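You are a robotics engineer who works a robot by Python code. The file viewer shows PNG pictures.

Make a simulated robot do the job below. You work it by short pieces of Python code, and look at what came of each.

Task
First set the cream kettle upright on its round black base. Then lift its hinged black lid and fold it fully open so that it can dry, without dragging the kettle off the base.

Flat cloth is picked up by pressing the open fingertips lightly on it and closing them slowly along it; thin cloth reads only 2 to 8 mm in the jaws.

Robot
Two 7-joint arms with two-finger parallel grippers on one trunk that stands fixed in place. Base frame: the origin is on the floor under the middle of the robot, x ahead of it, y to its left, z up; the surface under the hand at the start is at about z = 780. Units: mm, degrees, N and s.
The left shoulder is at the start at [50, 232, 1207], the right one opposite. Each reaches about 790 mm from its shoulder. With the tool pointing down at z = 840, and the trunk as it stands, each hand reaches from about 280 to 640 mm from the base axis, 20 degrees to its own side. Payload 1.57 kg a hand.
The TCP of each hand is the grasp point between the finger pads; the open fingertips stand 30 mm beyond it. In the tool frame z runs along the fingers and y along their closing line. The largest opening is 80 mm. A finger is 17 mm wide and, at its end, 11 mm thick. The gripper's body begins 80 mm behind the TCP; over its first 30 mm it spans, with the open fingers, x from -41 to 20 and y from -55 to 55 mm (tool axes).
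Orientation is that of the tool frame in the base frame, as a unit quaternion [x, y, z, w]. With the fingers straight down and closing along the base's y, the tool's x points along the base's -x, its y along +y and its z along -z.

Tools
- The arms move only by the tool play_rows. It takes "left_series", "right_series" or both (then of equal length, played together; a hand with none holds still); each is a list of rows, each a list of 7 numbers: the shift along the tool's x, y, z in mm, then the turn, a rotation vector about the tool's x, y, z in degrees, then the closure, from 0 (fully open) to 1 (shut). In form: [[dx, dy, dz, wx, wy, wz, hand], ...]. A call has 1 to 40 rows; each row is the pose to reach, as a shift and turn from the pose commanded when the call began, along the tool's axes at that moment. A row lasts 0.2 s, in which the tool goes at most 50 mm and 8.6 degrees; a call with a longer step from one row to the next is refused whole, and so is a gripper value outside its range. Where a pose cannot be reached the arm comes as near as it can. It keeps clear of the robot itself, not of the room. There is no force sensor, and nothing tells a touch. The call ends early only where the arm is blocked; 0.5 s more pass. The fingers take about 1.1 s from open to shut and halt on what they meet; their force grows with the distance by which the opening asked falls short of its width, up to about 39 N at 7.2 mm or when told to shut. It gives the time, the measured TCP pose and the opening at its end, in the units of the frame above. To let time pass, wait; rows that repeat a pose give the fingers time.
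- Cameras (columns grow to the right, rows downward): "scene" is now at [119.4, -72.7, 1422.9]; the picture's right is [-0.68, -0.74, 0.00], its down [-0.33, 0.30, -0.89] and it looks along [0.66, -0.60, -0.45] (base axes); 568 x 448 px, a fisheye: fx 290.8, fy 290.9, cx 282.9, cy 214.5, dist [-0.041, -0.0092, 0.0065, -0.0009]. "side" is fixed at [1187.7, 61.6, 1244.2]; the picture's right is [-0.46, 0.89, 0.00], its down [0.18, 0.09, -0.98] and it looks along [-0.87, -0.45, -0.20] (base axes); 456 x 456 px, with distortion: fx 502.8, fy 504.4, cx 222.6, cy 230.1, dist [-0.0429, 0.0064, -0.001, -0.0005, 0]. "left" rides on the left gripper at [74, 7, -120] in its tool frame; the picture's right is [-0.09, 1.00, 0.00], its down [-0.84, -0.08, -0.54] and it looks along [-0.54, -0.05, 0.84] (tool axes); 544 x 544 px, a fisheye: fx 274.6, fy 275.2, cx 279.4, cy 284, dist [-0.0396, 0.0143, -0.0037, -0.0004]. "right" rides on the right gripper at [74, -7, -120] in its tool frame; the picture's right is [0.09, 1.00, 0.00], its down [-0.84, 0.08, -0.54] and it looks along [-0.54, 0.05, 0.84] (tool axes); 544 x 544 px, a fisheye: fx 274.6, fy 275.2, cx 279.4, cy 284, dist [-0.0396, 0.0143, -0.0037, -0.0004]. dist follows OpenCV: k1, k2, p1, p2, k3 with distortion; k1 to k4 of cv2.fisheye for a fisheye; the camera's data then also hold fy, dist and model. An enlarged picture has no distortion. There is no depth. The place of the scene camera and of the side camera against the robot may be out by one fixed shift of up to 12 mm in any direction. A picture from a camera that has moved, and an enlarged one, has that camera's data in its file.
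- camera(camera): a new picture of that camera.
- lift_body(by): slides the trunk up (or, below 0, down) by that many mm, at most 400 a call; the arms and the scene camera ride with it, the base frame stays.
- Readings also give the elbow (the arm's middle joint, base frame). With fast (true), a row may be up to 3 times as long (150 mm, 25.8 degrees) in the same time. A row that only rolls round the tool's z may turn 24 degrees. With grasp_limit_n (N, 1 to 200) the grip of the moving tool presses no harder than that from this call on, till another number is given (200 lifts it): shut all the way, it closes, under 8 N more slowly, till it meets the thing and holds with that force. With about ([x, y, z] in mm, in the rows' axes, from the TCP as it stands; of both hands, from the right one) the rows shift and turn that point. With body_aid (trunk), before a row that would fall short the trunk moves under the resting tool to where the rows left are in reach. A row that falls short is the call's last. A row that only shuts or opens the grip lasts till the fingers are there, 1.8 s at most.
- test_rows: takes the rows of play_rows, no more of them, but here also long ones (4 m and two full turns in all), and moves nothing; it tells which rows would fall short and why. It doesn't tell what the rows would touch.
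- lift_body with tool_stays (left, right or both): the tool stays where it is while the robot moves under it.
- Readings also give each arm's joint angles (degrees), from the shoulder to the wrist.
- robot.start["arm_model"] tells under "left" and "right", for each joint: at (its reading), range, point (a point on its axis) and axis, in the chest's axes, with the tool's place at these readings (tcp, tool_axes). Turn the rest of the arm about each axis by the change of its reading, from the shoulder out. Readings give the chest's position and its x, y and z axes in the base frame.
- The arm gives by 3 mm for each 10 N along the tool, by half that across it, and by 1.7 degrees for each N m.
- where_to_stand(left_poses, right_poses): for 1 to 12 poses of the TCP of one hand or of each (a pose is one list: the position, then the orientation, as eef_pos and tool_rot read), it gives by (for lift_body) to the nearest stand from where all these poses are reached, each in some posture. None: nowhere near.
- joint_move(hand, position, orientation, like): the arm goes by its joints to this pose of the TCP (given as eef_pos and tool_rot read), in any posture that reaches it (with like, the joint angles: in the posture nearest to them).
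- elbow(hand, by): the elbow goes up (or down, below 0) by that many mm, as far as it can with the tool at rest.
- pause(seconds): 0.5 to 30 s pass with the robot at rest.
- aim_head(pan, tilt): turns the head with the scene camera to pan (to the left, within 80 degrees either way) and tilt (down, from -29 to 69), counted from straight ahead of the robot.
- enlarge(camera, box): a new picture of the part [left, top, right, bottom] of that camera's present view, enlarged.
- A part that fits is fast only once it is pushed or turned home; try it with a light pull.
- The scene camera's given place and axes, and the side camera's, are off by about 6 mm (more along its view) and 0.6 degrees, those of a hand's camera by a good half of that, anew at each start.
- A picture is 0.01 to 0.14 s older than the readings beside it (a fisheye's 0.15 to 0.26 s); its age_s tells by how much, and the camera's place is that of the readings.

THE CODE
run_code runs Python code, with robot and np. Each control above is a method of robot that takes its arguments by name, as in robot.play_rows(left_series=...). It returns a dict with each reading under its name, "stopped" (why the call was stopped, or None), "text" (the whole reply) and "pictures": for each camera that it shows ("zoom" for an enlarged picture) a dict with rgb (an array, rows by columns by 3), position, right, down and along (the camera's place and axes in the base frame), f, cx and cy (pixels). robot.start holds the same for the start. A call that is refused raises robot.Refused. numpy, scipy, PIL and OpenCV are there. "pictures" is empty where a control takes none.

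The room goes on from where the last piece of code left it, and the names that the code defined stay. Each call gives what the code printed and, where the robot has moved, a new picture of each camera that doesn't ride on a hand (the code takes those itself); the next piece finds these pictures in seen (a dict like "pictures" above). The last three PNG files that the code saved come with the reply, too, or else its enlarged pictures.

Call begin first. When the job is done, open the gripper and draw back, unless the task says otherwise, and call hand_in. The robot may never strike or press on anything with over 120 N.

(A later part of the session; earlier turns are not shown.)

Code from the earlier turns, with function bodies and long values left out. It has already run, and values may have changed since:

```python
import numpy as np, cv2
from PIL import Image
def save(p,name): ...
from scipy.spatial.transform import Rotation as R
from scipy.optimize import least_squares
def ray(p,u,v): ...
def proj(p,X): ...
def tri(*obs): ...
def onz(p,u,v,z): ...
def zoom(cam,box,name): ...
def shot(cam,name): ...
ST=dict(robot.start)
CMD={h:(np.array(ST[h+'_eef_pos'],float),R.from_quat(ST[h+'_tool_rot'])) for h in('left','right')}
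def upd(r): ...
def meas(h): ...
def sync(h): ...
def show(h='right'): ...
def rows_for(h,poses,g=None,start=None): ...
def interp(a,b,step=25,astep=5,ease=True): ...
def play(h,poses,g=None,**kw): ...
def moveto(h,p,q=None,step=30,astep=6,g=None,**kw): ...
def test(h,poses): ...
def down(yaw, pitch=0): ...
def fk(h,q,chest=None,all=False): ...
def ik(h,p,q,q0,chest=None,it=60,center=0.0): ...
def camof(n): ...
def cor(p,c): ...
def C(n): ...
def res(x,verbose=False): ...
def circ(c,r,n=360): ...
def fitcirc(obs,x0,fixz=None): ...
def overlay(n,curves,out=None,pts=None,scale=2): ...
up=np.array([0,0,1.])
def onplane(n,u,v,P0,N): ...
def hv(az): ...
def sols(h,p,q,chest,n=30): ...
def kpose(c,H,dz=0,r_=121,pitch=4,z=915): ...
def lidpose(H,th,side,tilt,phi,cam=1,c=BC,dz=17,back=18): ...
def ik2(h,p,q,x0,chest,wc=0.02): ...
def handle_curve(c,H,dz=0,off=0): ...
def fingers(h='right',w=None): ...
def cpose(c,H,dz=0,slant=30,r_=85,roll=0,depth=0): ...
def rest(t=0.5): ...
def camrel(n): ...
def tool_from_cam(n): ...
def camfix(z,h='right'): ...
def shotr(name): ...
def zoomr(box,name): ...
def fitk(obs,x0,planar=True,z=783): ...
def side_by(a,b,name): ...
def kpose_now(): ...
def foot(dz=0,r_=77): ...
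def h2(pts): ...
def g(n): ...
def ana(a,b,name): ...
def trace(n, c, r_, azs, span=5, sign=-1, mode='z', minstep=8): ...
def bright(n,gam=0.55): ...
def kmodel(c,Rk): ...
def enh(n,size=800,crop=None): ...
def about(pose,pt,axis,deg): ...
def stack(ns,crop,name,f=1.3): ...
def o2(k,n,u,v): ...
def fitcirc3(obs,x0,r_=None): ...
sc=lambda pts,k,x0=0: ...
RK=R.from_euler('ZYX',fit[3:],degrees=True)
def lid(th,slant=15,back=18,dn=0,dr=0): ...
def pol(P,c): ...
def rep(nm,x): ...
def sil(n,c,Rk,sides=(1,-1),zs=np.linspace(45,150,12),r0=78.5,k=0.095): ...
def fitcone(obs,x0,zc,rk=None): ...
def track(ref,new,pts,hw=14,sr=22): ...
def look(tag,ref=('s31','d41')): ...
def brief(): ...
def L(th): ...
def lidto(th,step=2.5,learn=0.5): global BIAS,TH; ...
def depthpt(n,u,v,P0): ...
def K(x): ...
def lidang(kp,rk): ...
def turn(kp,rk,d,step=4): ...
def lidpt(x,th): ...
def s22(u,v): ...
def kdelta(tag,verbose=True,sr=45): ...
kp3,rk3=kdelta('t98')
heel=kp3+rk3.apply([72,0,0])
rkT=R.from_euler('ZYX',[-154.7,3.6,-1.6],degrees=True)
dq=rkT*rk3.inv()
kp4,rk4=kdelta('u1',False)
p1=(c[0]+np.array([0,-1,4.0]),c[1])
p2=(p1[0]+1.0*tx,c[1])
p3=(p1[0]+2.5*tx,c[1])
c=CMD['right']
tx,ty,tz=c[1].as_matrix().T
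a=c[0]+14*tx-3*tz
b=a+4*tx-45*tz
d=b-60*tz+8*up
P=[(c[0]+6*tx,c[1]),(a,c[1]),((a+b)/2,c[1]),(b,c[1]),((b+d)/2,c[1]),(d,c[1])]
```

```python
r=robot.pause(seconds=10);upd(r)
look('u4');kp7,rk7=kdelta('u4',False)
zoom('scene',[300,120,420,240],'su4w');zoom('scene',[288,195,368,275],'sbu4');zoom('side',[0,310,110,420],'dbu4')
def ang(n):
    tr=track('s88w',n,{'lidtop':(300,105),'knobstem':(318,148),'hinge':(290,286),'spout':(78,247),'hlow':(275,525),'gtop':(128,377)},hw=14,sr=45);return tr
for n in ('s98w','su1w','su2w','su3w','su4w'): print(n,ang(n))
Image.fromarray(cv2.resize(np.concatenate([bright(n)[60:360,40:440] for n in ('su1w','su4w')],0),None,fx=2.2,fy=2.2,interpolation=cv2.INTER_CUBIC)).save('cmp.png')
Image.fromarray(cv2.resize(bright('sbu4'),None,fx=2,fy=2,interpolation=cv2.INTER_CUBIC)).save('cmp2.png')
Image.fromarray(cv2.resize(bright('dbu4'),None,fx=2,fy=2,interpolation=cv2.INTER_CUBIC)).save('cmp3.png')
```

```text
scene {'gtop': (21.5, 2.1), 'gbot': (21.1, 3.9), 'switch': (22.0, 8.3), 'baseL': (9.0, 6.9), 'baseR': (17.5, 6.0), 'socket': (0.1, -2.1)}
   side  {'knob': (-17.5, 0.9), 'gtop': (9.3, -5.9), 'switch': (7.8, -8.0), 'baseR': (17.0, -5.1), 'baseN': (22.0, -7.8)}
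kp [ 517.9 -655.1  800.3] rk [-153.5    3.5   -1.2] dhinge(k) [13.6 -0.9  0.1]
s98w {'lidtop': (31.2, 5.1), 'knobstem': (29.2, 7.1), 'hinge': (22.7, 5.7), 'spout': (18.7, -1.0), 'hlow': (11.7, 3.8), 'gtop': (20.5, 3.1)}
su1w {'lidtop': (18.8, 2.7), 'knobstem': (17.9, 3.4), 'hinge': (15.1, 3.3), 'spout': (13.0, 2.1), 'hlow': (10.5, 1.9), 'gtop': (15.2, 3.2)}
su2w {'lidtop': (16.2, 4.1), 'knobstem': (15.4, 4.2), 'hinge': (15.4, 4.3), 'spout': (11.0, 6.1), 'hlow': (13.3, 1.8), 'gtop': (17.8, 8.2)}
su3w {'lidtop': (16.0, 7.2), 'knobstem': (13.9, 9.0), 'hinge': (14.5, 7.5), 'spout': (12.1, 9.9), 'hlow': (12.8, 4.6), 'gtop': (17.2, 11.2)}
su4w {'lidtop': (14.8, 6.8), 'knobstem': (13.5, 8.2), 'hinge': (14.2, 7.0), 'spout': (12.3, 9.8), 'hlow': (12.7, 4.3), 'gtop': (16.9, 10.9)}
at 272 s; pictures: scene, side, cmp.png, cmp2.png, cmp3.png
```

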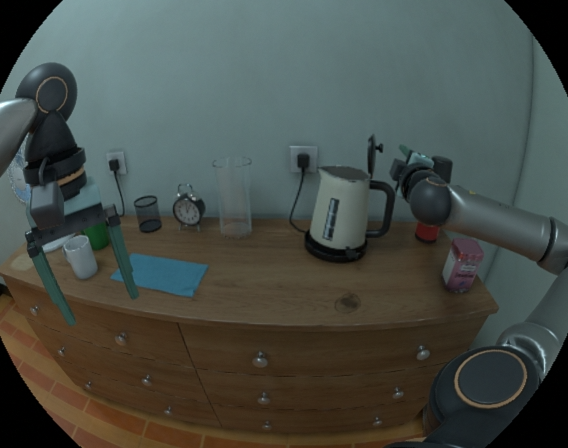

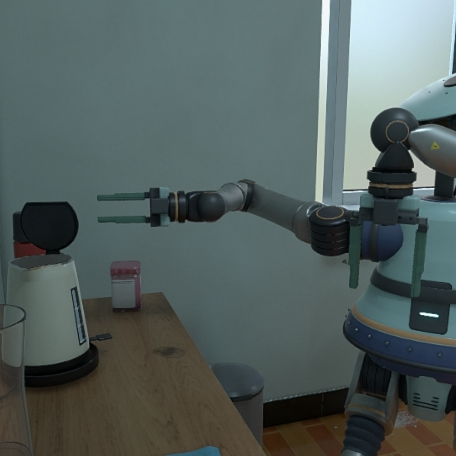

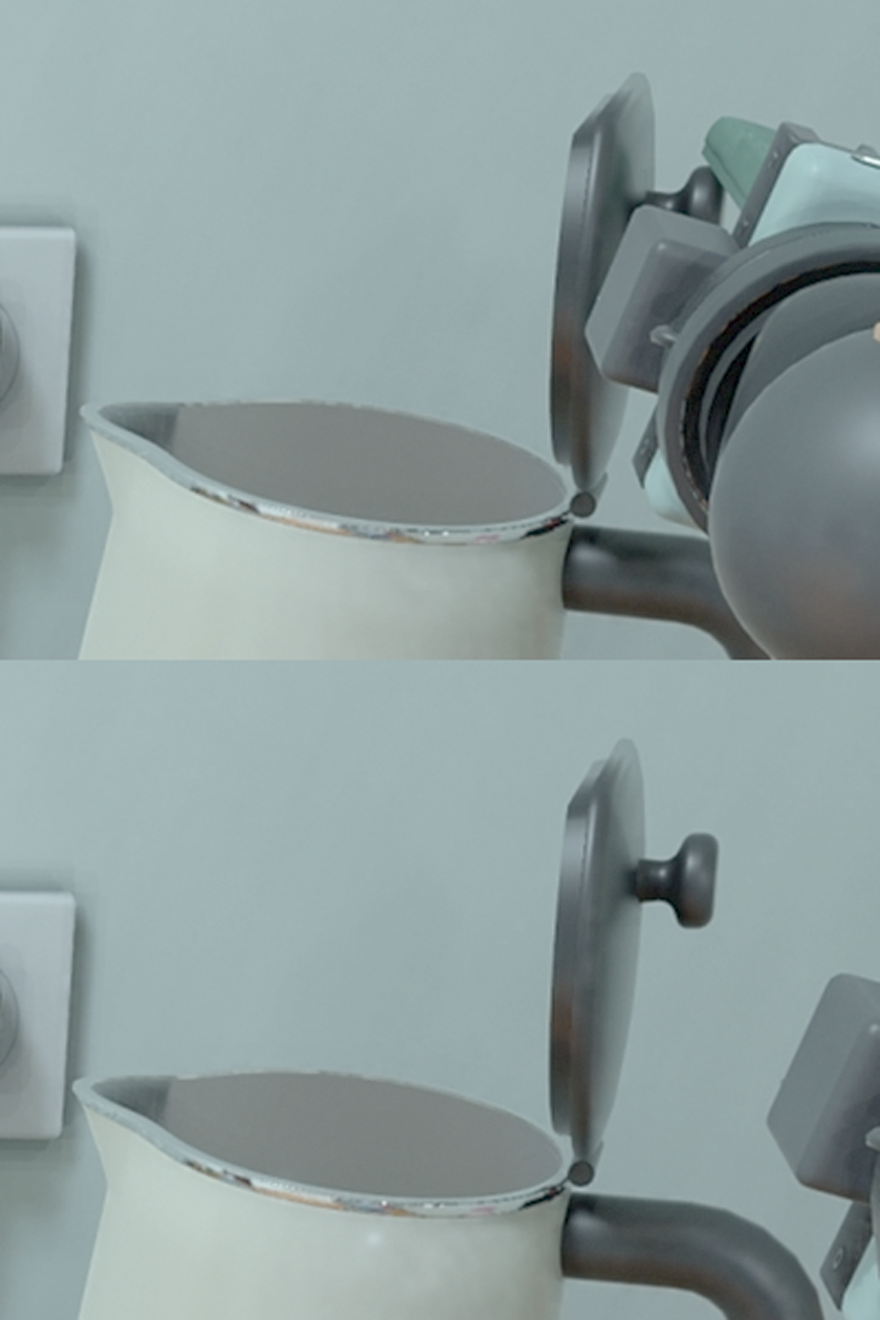

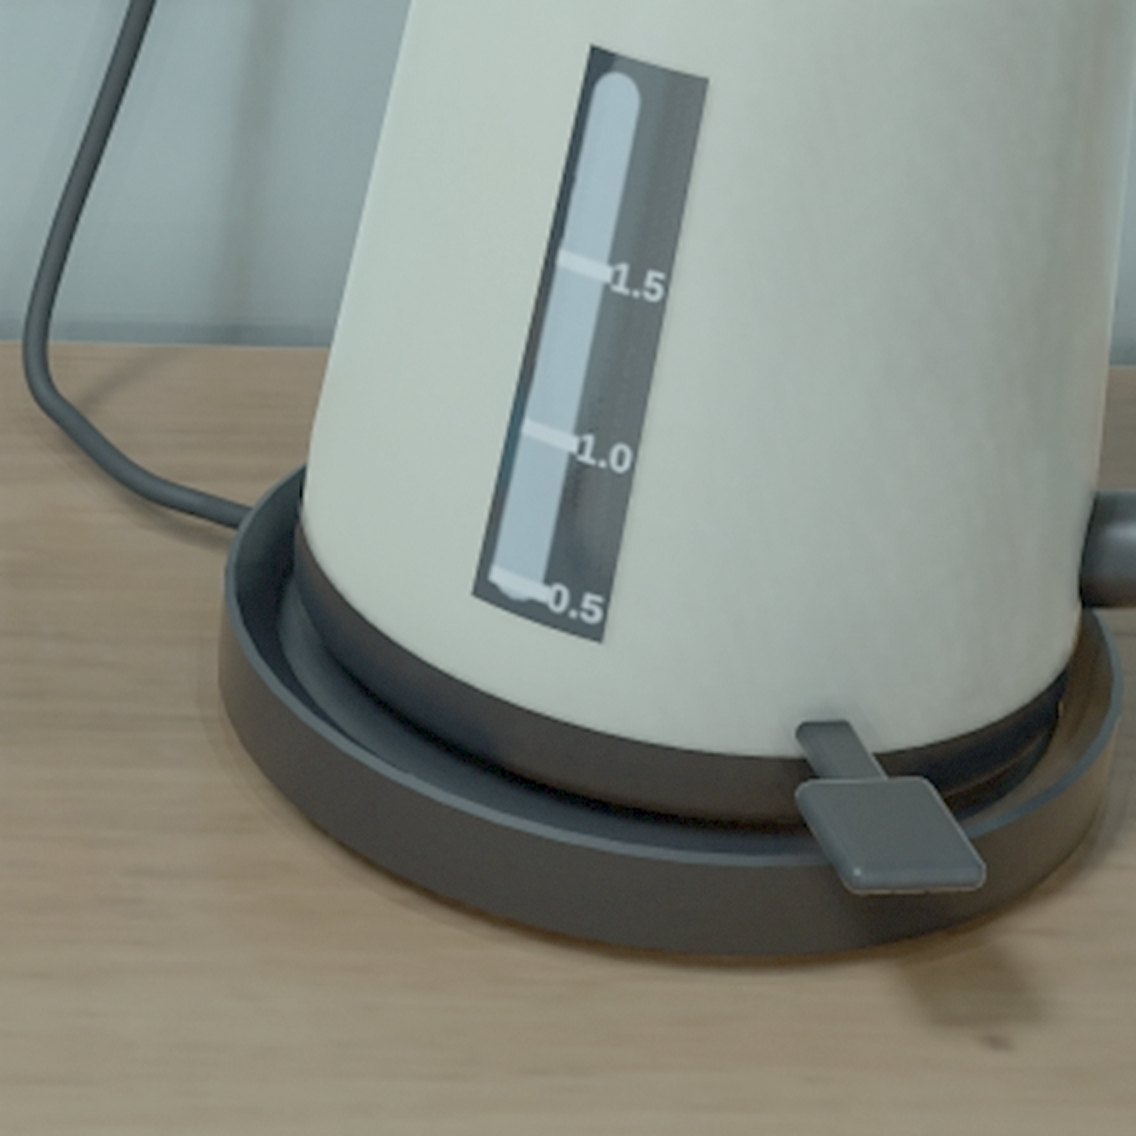

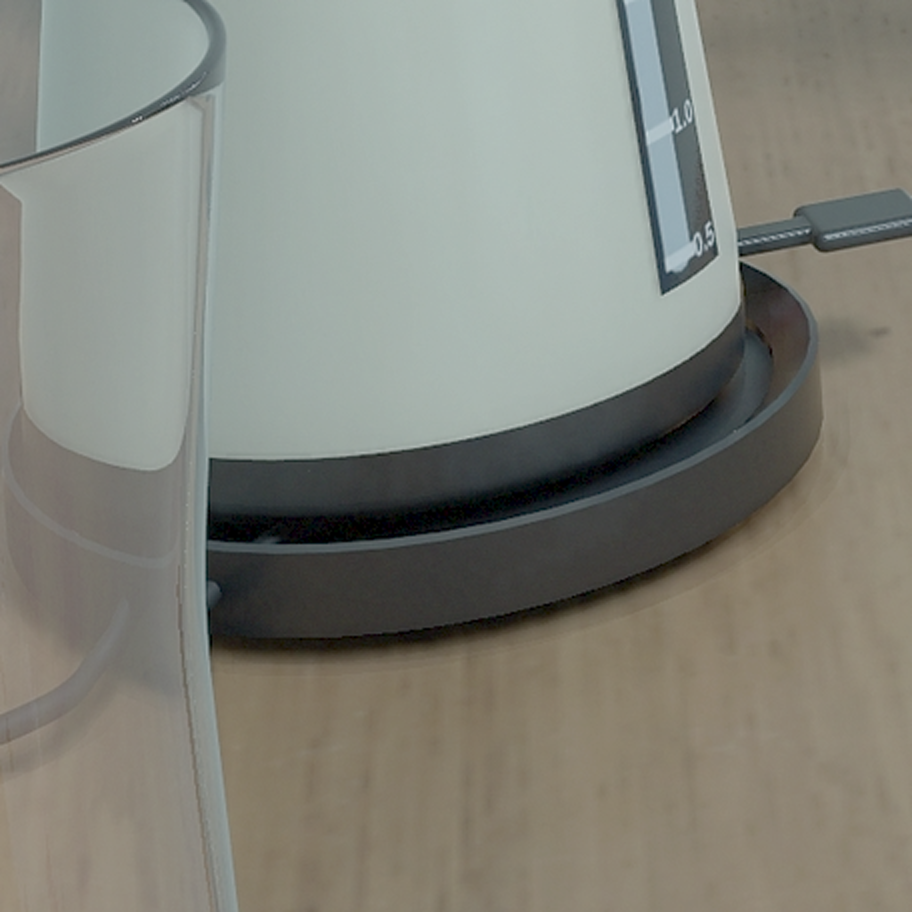

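```python
B_s=np.array([(228,590),(245,655),(290,715),(380,775),(500,822),(620,851),(720,861),(790,859),(1000,826),(1060,785),(1105,735),(1118,690),(1108,645),(1090,612),(245,525),(280,485),(300,470)])/2-.25
K_s=np.array([(303,520),(320,565),(370,625),(450,678),(550,718),(650,744),(760,757),(900,753),(980,733),(1040,693),(1072,650)])/2-.25
B_d=np.array([(215,548),(300,549),(400,542),(500,526),(600,501),(700,461),(770,412),(808,365),(815,335),(800,305),(770,278),(745,263)])/2-.25
K_d=np.array([(212,459),(300,459),(400,450),(500,431),(600,402),(680,364),(725,333),(741,305)])/2-.25
from scipy.spatial import cKDTree
def c3(x,r): return x[:3]+R.from_rotvec([x[3],x[4],0],degrees=True).apply(circ([0,0,0],r,3000))
def fitc(obs,x0,r=None):
    def f(x):
        P=c3(x,r or x[5]);return np.concatenate([cKDTree(proj(C(n),P)).query(p)[0] for n,p in obs])
    s=least_squares(f,x0,loss='soft_l1',diff_step=None,x_scale=1.0);return s.x,np.abs(f(s.x)).mean()
xb,e=fitc([('sbu4',B_s),('dbu4',B_d)],np.array([517,-650,805,1,-1.5,90.]));print('base',xb.round(1),e)
xk,e=fitc([('sbu4',K_s),('dbu4',K_d)],np.array([517,-655,816,2,-3,78.5]));print('kettle',xk.round(1),e)
Rb=R.from_rotvec([xb[3],xb[4],0],degrees=True);Rk=R.from_rotvec([xk[3],xk[4],0],degrees=True)
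print('offset of foot in base frame',Rb.inv().apply(xk[:3]-Rk.apply([0,0,15])-xb[:3]).round(1),'rel tilt',(Rb.inv()*Rk).as_rotvec(degrees=True).round(1))
overlay('sbu4',[c3(xb,xb[5])[::10],c3(xk,xk[5])[::10]]);overlay('dbu4',[c3(xb,xb[5])[::10],c3(xk,xk[5])[::10]])
```

```text
base [ 5.139e+02 -6.497e+02  8.069e+02  1.800e+00 -8.000e-01  8.890e+01] 1.2793103834482735
kettle [ 516.5 -656.9  819.3    3.3   -3.2   78.6] 0.8172337964165223
offset of foot in base frame [ 3.4 -6.5 -2.4] rel tilt [ 1.5 -2.3  0. ]
at 272 s; pictures: sbu4_o.png, dbu4_o.png
```

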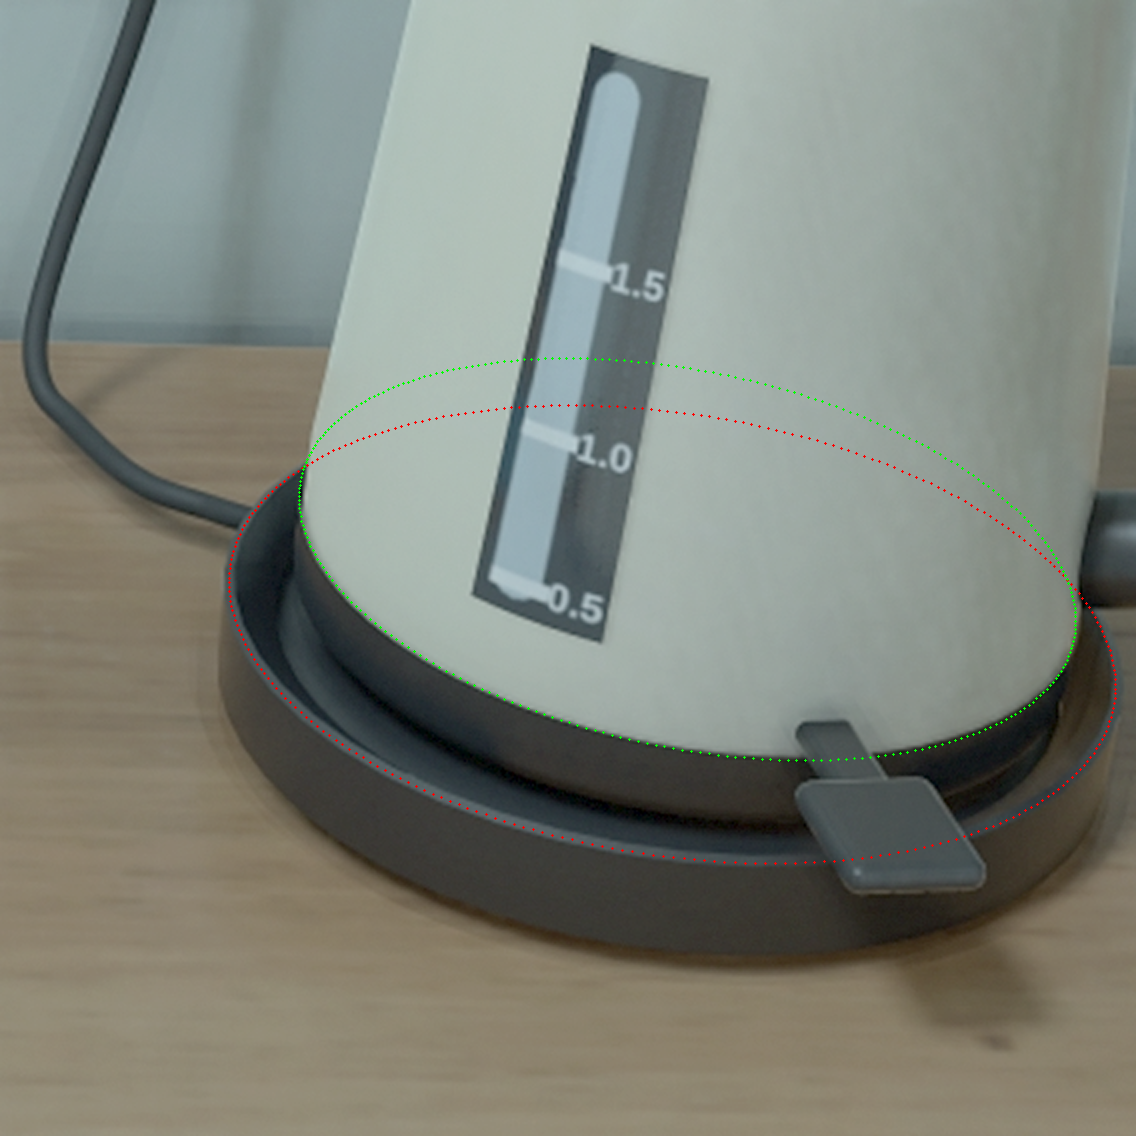

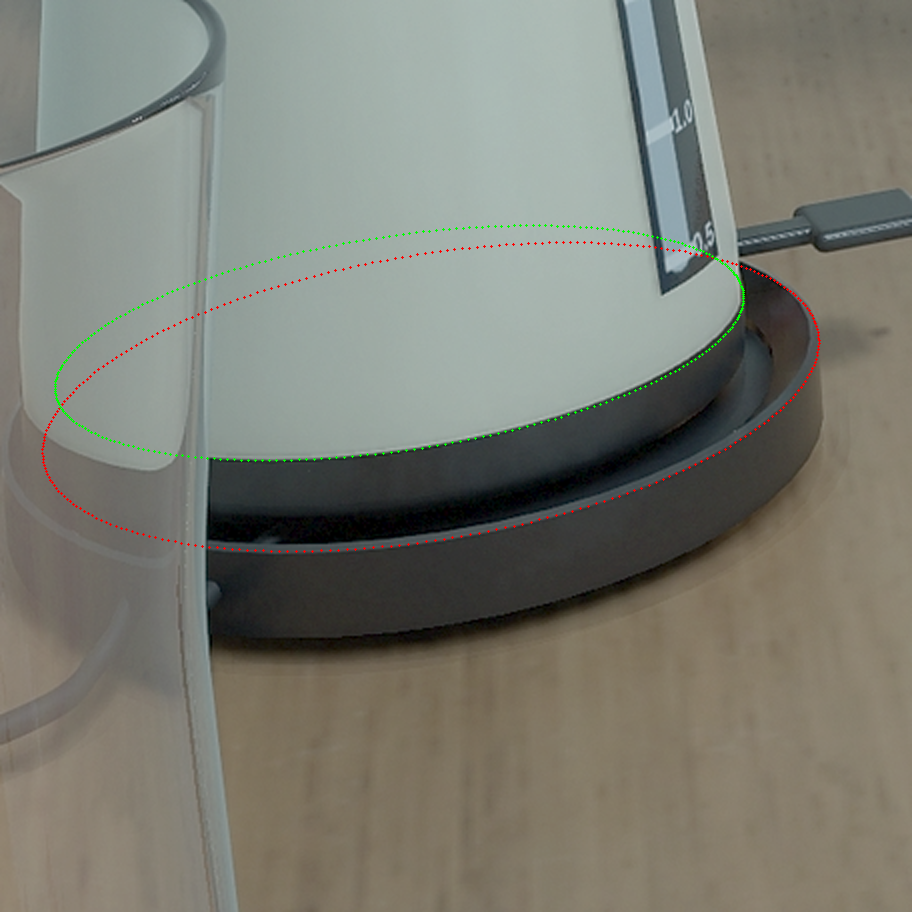

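```python
cK=np.array([517.5,-655,0]);HK=-153.5;h=hv(HK);s=np.cross(up,h)
qv=cpose(cK,HK,0,0)[1]
def vp(r,ss,z): return (cK+r*h+ss*s+z*up,qv)
P=interp(CMD['right'],vp(200,-95,1040),30)+interp(vp(200,-95,1040),vp(205,20,1000),30)
print(test('right',P))
play('right',P);rest(0.5);brief();shotr('rv1')
print(proj(C('rv1'),np.array([[514,-650,805.]])))
```

```text
every row is in reach
t 275.5 p [ 344.  -761.8  998.4] dcmd [ 1.   2.6 -1.6] drot [ 0.35 -0.08  0.32] w 33.6 None
[[431.41912881 447.56062574]]
at 276 s; pictures: scene, side, rv1.png
```

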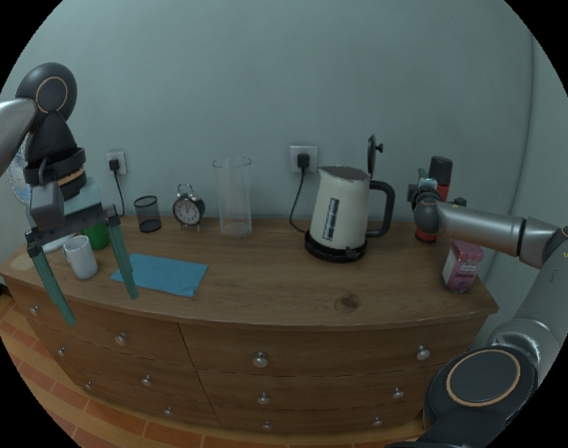

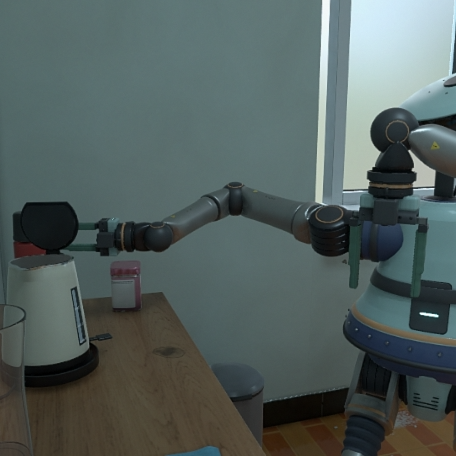

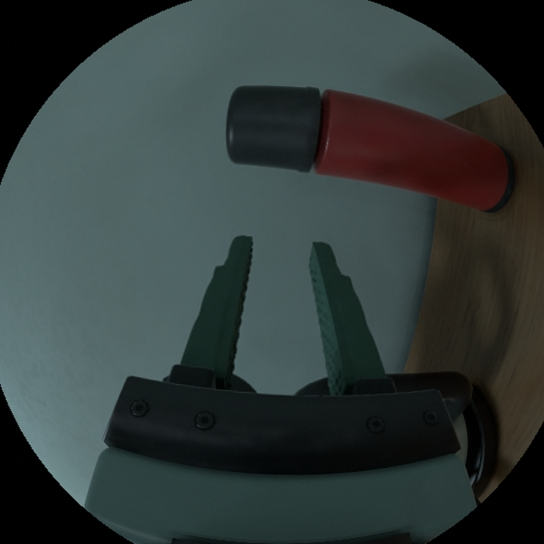

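```python
def campose(r,ss,z,yaw,pitch):
    q=R.from_euler('z',yaw,degrees=True)*R.from_rotvec(h*np.radians(-pitch))*qv
    cp=cK+r*h+ss*s+z*up;return cp-q.apply([74,-7,-120]),q
V=campose(345,-80,1020,45,12);print(V[0],V[1].as_matrix().T.round(2))
P=interp(CMD['right'],V,25,5)
for p,q in P[::3]+[P[-1]]:
    tp=p+q.apply([-8.5,0,30])-cK;print(round(tp@h),round(tp@s),round(tp[2]),end=' | ')
print(test('right',P))
```

```text
[ 306.46425272 -703.95024128  988.2035639 ] [[-0.32 -0.95  0.  ]
 [-0.2   0.07 -0.98]
 [ 0.93 -0.31 -0.21]]
196 49 1000 | 193 34 996 | 189 9 991 | 185 -17 985 | 184 -34 982 | 184 -36 982 | every row is in reach
at 276 s; pictures: scene, side
```

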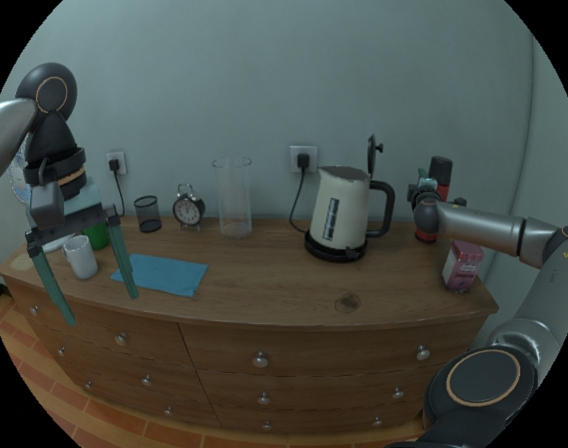

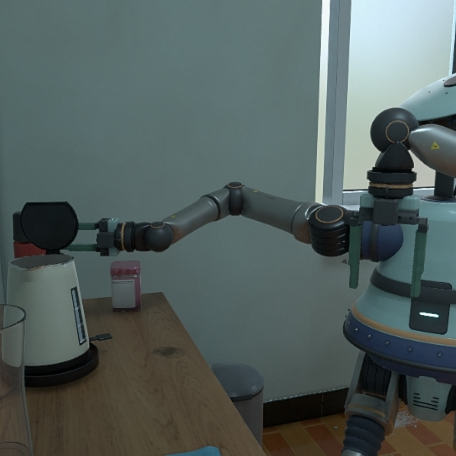

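```python
play('right',P);rest(0.5);brief();shotr('rv2');print(ST['right_elbow'])
uv=proj(C('rv2'),np.array([[514,-650,805.]]))[0];print(uv)
zoomr([int(uv[0]-70),int(uv[1]-70),int(uv[0]+70),int(uv[1]+70)],'vb2')
Image.fromarray(cv2.resize(np.rot90(bright('vb2'),-1),None,fx=2,fy=2,interpolation=cv2.INTER_CUBIC)).save('cmp.png')
```

```text
t 279.2 p [ 307.9 -703.4  988.7] dcmd [1.4 0.6 0.5] drot [ 0.1  -0.27  0.09] w 33.6 None
[-115.3, -468.5, 1064.6]
[370.61487989 275.10109956]
at 279 s; pictures: scene, side, rv2.png, vb2.png, cmp.png
```

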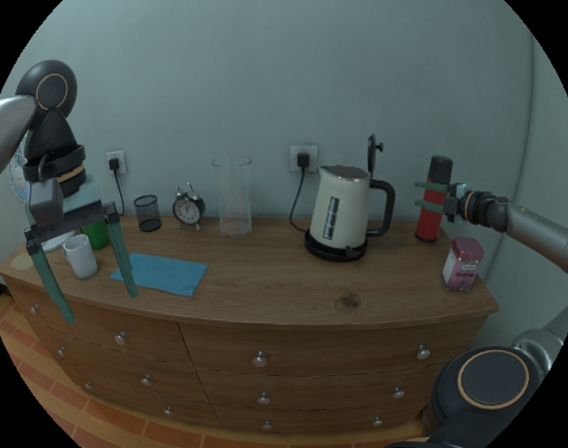

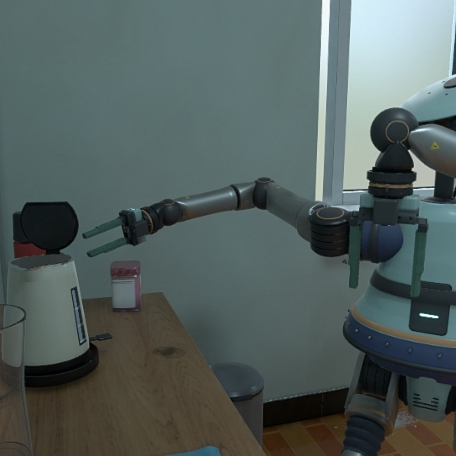

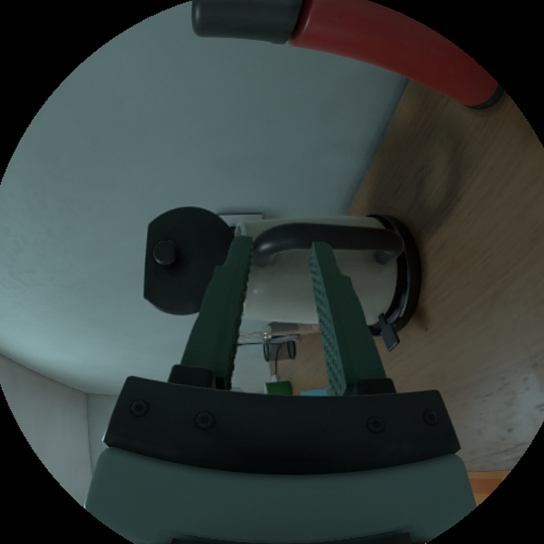

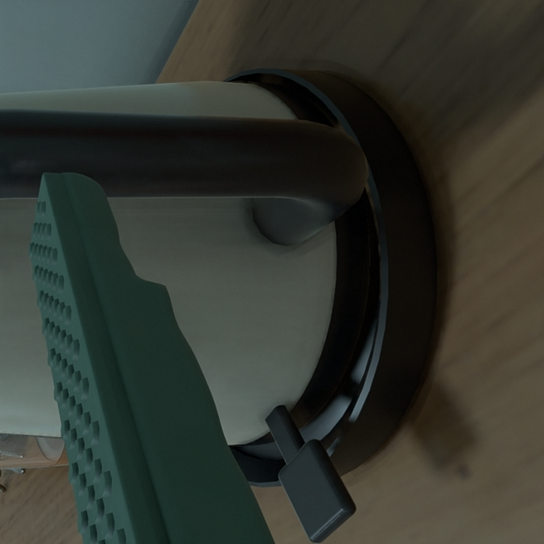

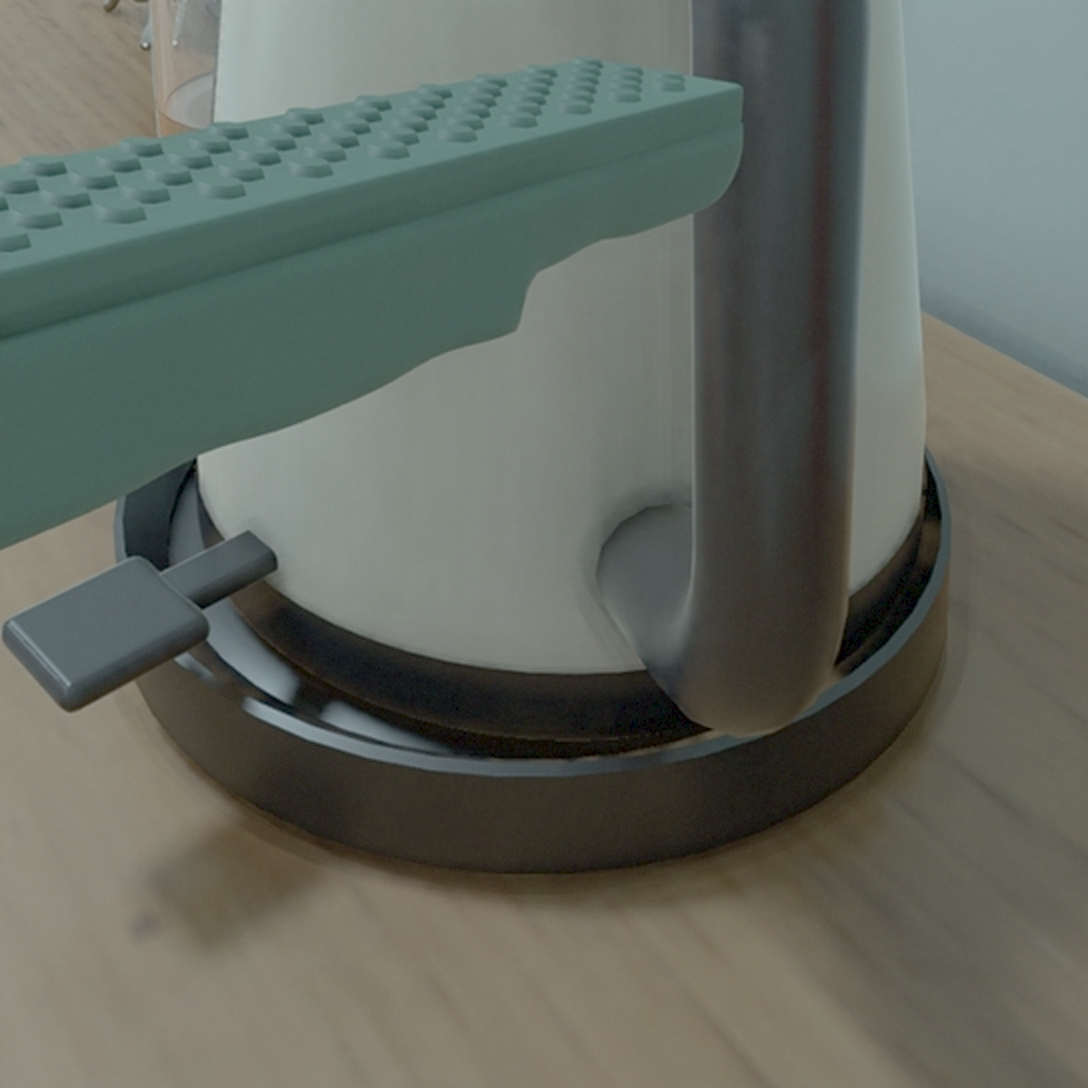

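```python
kp,rk=kp7,rk7
def barpt(z): 
    # vertical bar of the handle in the kettle frame
    return np.array([BR0+(BR1-BR0)*(z-60)/100,0,z])
# triangulate the bar from the scene zoom and the hand view (point on the bar's axis in the kettle's mid plane)
def onmid(n,u,v):
    o,d=ray(C(n),u,v);nn=rk.as_matrix()[:,1];return rk.inv().apply(o+d*((kp-o)@nn)/(d@nn)-kp).round(1)
zoom('scene',[330,165,420,255],'sh');Image.fromarray(cv2.resize(bright('sh'),None,fx=1.5,fy=1.5,interpolation=cv2.INTER_CUBIC)).save('cmp.png')
```

```text
at 279 s; pictures: sh.png, cmp.png
```

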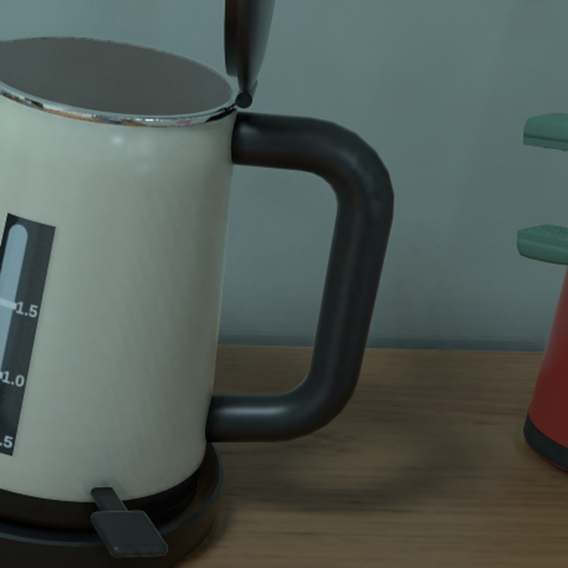

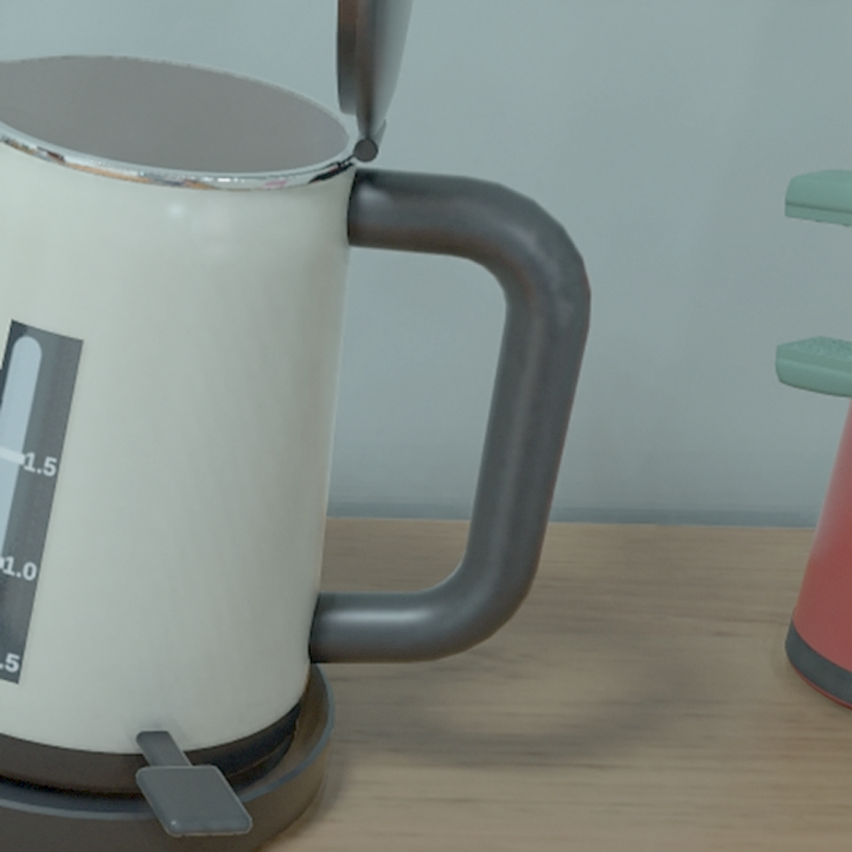

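```python
print(onmid('sh',519/1.5,440/1.5),onmid('sh',503/1.5,550/1.5),onmid('sh',548/1.5,310/1.5))
def bpose(kp,rk,back=0,zz=80,yaw=12,sl=15,dy=0):
    hh,s_,nn=rk.as_matrix().T
    d0=np.cos(np.radians(yaw))*s_-np.sin(np.radians(yaw))*hh;d=np.cos(np.radians(sl))*d0-np.sin(np.radians(sl))*nn
    y=np.cross(d0,nn);x=np.cross(y,d)
    bar=kp+rk.apply([124.5,0,zz]);return bar-(10+back)*d+dy*y,R.from_matrix(np.stack([x,y,d],1))
G=bpose(kp,rk);PRE=bpose(kp,rk,85);print(G[0],PRE[0],G[1].as_matrix().T.round(2))
MID=(cK+190*h-135*s+975*up,PRE[1])
P=interp(CMD['right'],MID,25,7)+interp(MID,PRE,25,6)
for p,q in P[::3]+[P[-1]]:
    tp=p+q.apply([0,0,30])-cK;cp=p+q.apply([90,-7,-120])-cK;print((round(tp@h),round(tp@s),round(tp[2])),(round(cp@h),round(cp@s),round(cp[2])))
print(test('right',P+[G]))
```

```text
[123.4   0.  117.2] [127.3  -0.   80.2] [121.7   0.  159.5]
[ 396.91642992 -706.77491983  875.11208988] [ 344.73134167 -643.5868365   897.67273457] [[ 0.12 -0.25  0.96]
 [-0.78 -0.62 -0.06]
 [ 0.61 -0.74 -0.27]]
(190, -30, 982) (356, -70, 1021)
(189, -39, 979) (346, -85, 1040)
(187, -56, 974) (323, -115, 1068)
(186, -75, 970) (285, -154, 1090)
(185, -92, 968) (245, -193, 1098)
(184, -104, 967) (216, -219, 1095)
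(180, -103, 961) (207, -221, 1088)
(153, -71, 910) (180, -189, 1037)
(143, -59, 890) (169, -177, 1017)
every row is in reach
at 279 s; pictures: scene, side
```

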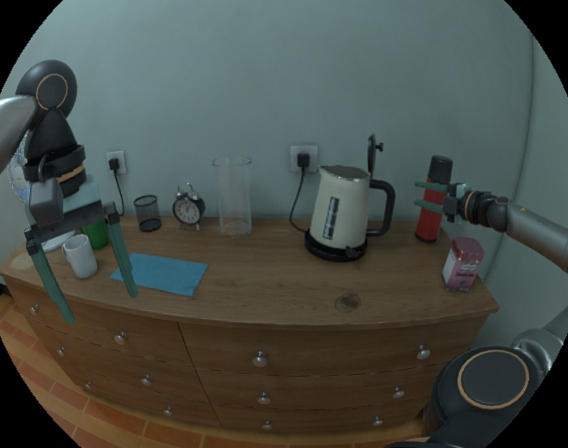

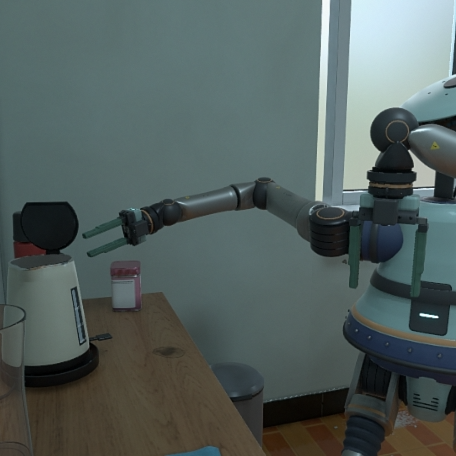

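```python
play('right',P,g=0.475);rest(0.5);brief();shotr('rv3')
zoomr([170,130,400,360],'vp3')
hc=kp+rk.apply(np.array([[124.5,0,z] for z in np.linspace(61,153,40)]))
fg=[G[0]+G[1].apply(np.array([(x,sg*21,z) for x in (-8.5,8.5) for z in np.linspace(-30,30,25)])) for sg in (1,-1)]
overlay('vp3',[hc,hc+11*G[1].as_matrix()[:,1],hc-11*G[1].as_matrix()[:,1]]+fg)
```

```text
t 284.8 p [ 344.3 -641.4  896.8] dcmd [-0.4  2.2 -0.9] drot [ 0.46 -0.    0.22] w 41.5 None
at 285 s; pictures: scene, side, rv3.png, vp3.png, vp3_o.png
```

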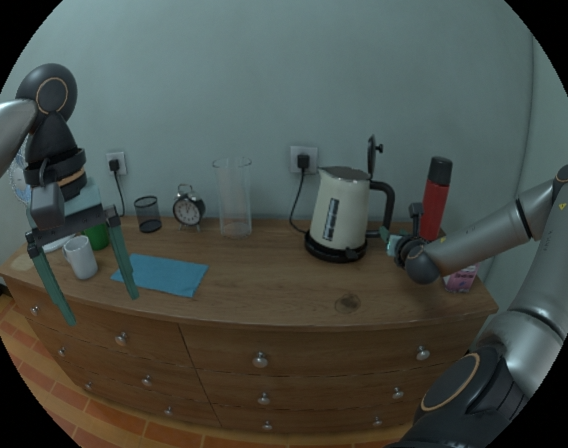

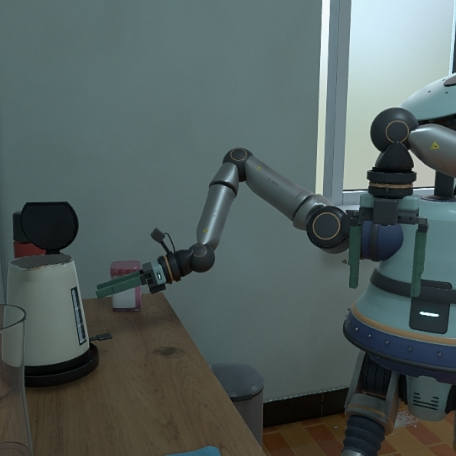

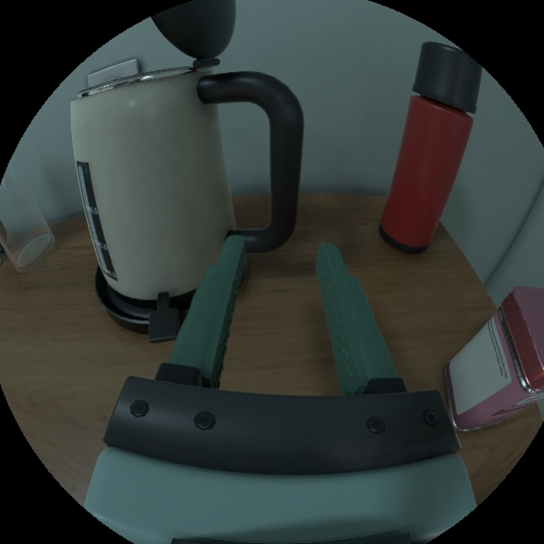

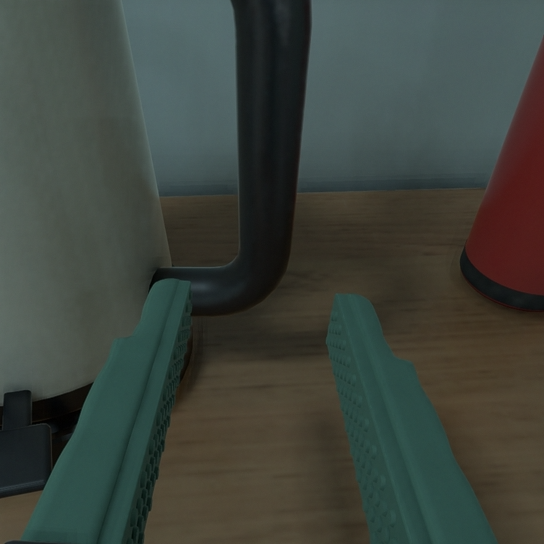

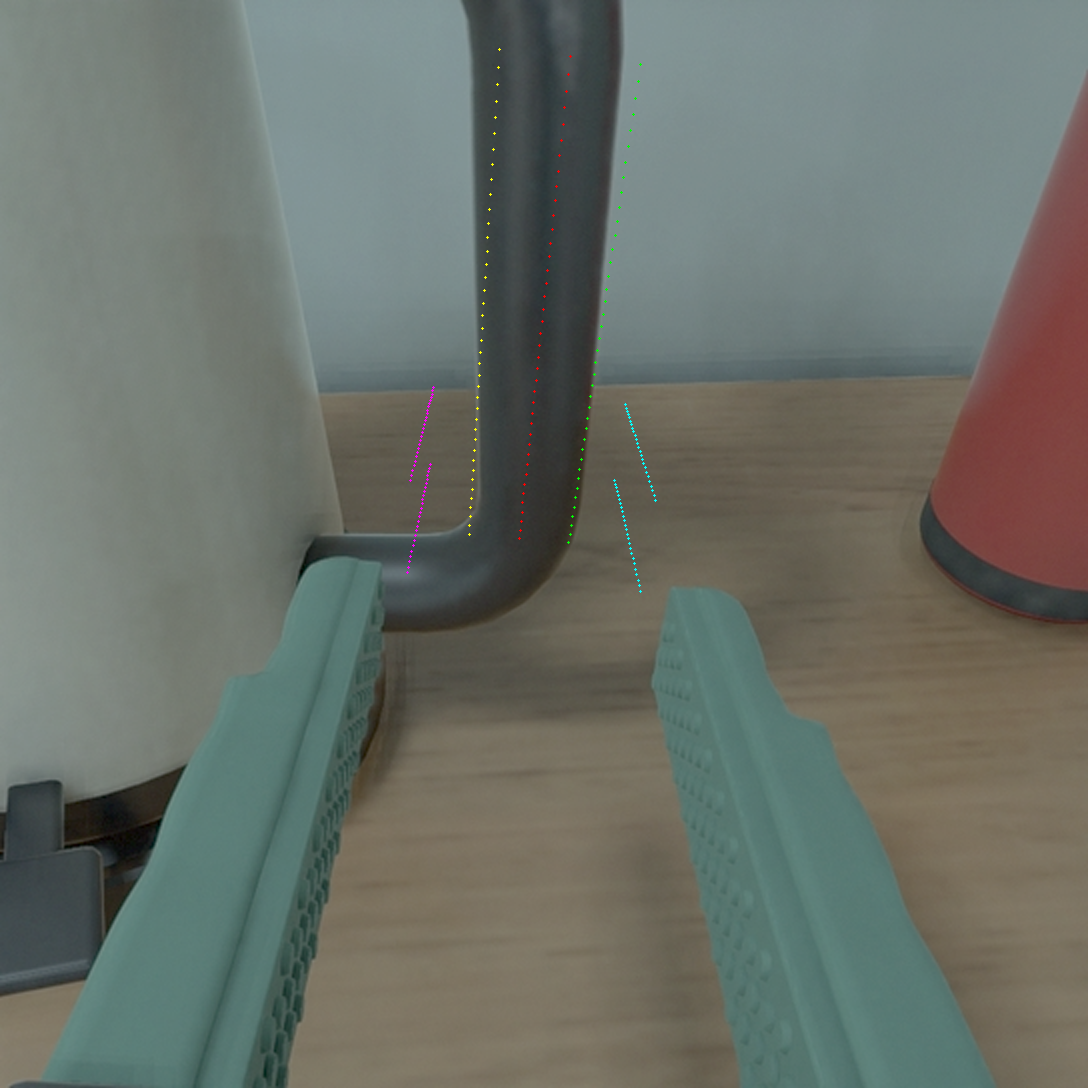

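```python
bar=kp+rk.apply([124.5,0,80]);sK=rk.as_matrix()[:,1]
G=about(bpose(kp,rk),bar,sK,-3.3);print(G[1].as_matrix().T.round(2))
e=meas('right')[0]-CMD['right'][0]
play('right',interp(CMD['right'],(G[0]-0.5*e,G[1]),20,3));rest(0.5);brief()
print('bar in tool',meas('right')[1].inv().apply(bar-meas('right')[0]).round(1))
zoomr([170,150,400,380],'vp4');overlay('vp4',fingers('right'))
look('w0');kp8,rk8=kdelta('w0',False)
overlay('vp4',fingers('right'))
```

```text
[[ 0.17 -0.22  0.96]
 [-0.78 -0.62 -0.01]
 [ 0.6  -0.75 -0.28]]
t 286.9 p [ 399.1 -705.9  875.3] dcmd [ 1.8  1.9 -0.4] drot [ 0.36 -0.18  0.01] w 41.5 None
bar in tool [-0.2  2.1  9.4]
   scene {'gtop': (22.0, 3.9), 'gbot': (20.8, 5.2), 'switch': (22.0, 9.8), 'baseL': (8.8, 8.2), 'baseR': (18.2, 7.0), 'socket': (0.1, -1.0)}
   side  {'knob': (-17.9, 0.9), 'gtop': (9.3, -5.9), 'switch': (7.8, -8.0), 'baseR': (17.0, -5.0), 'baseN': (14.4, -7.0)}
kp [ 518.2 -654.7  800.3] rk [-153.3    3.6   -1.3] dhinge(k) [13.5 -0.5 -0.1]
at 287 s; pictures: scene, side, s_w0.png, d_w0.png, vp4_o.png
```

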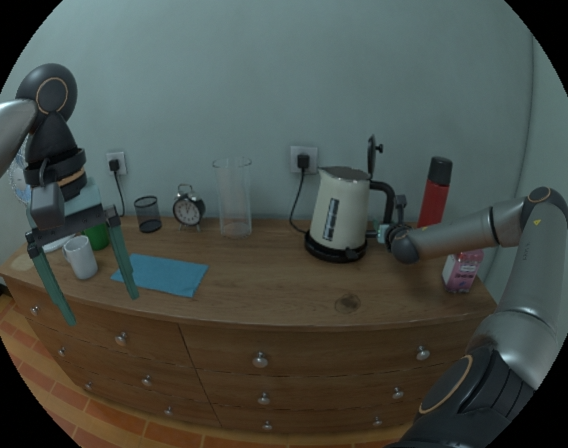

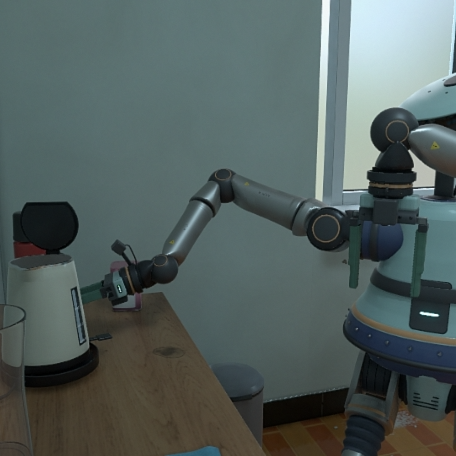

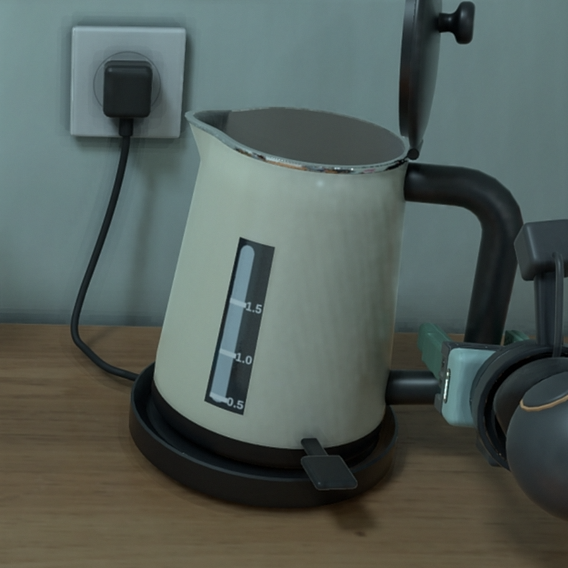

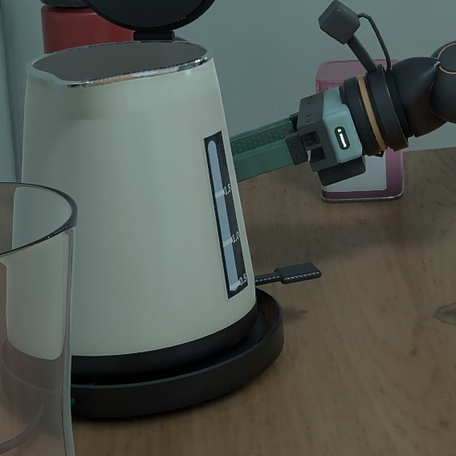

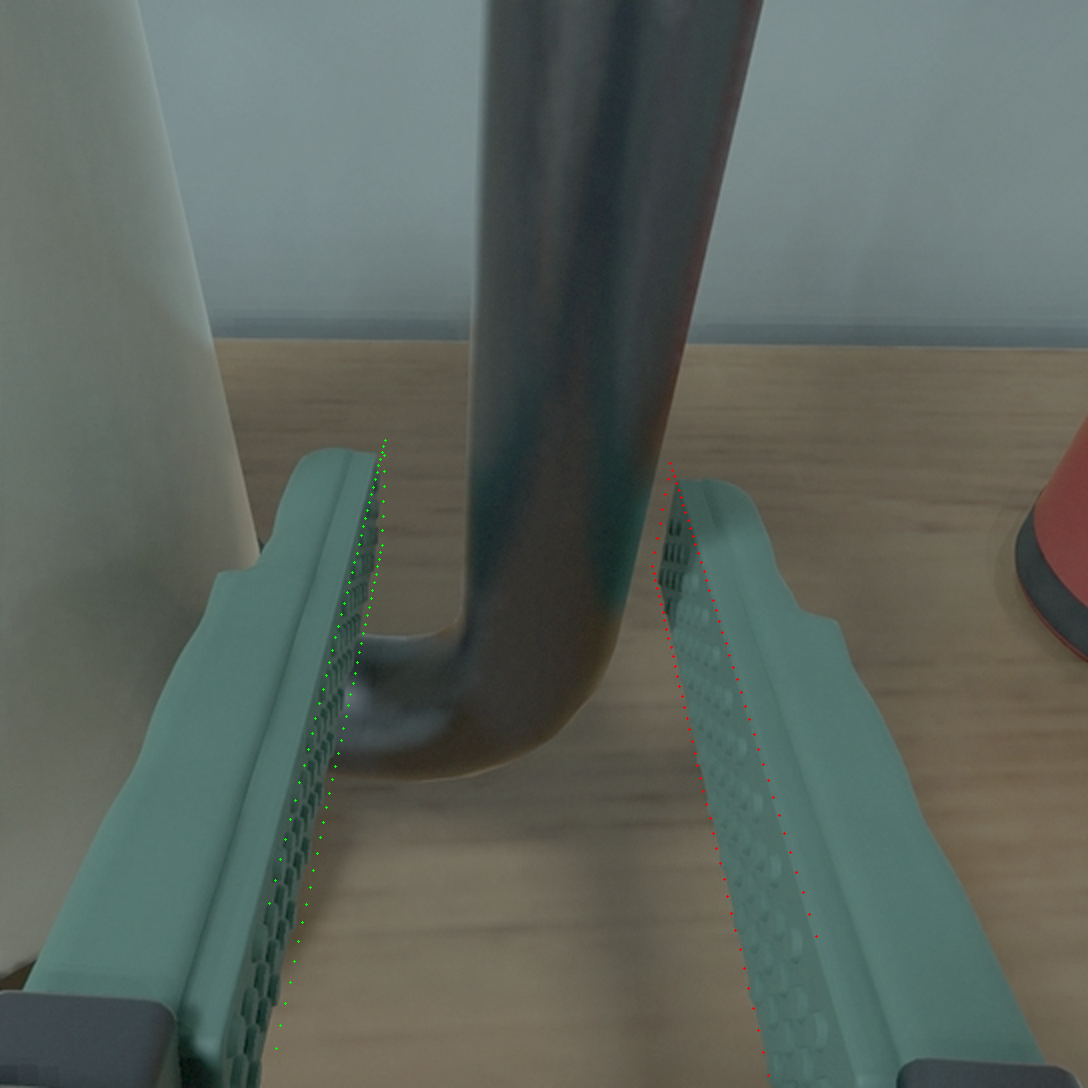

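```python
c=CMD['right'];p1=(c[0]+3.0*c[1].as_matrix()[:,1],c[1])
play('right',[p1,p1,p1],g=0.62);brief()
zoomr([170,150,400,380],'vp5');overlay('vp5',fingers('right'))
```

```text
t 287.8 p [ 395.6 -708.3  873.9] dcmd [ 0.7  1.4 -1.7] drot [ 0.36 -0.18  0.01] w 31.7 None
at 288 s; pictures: scene, side, vp5.png, vp5_o.png
```

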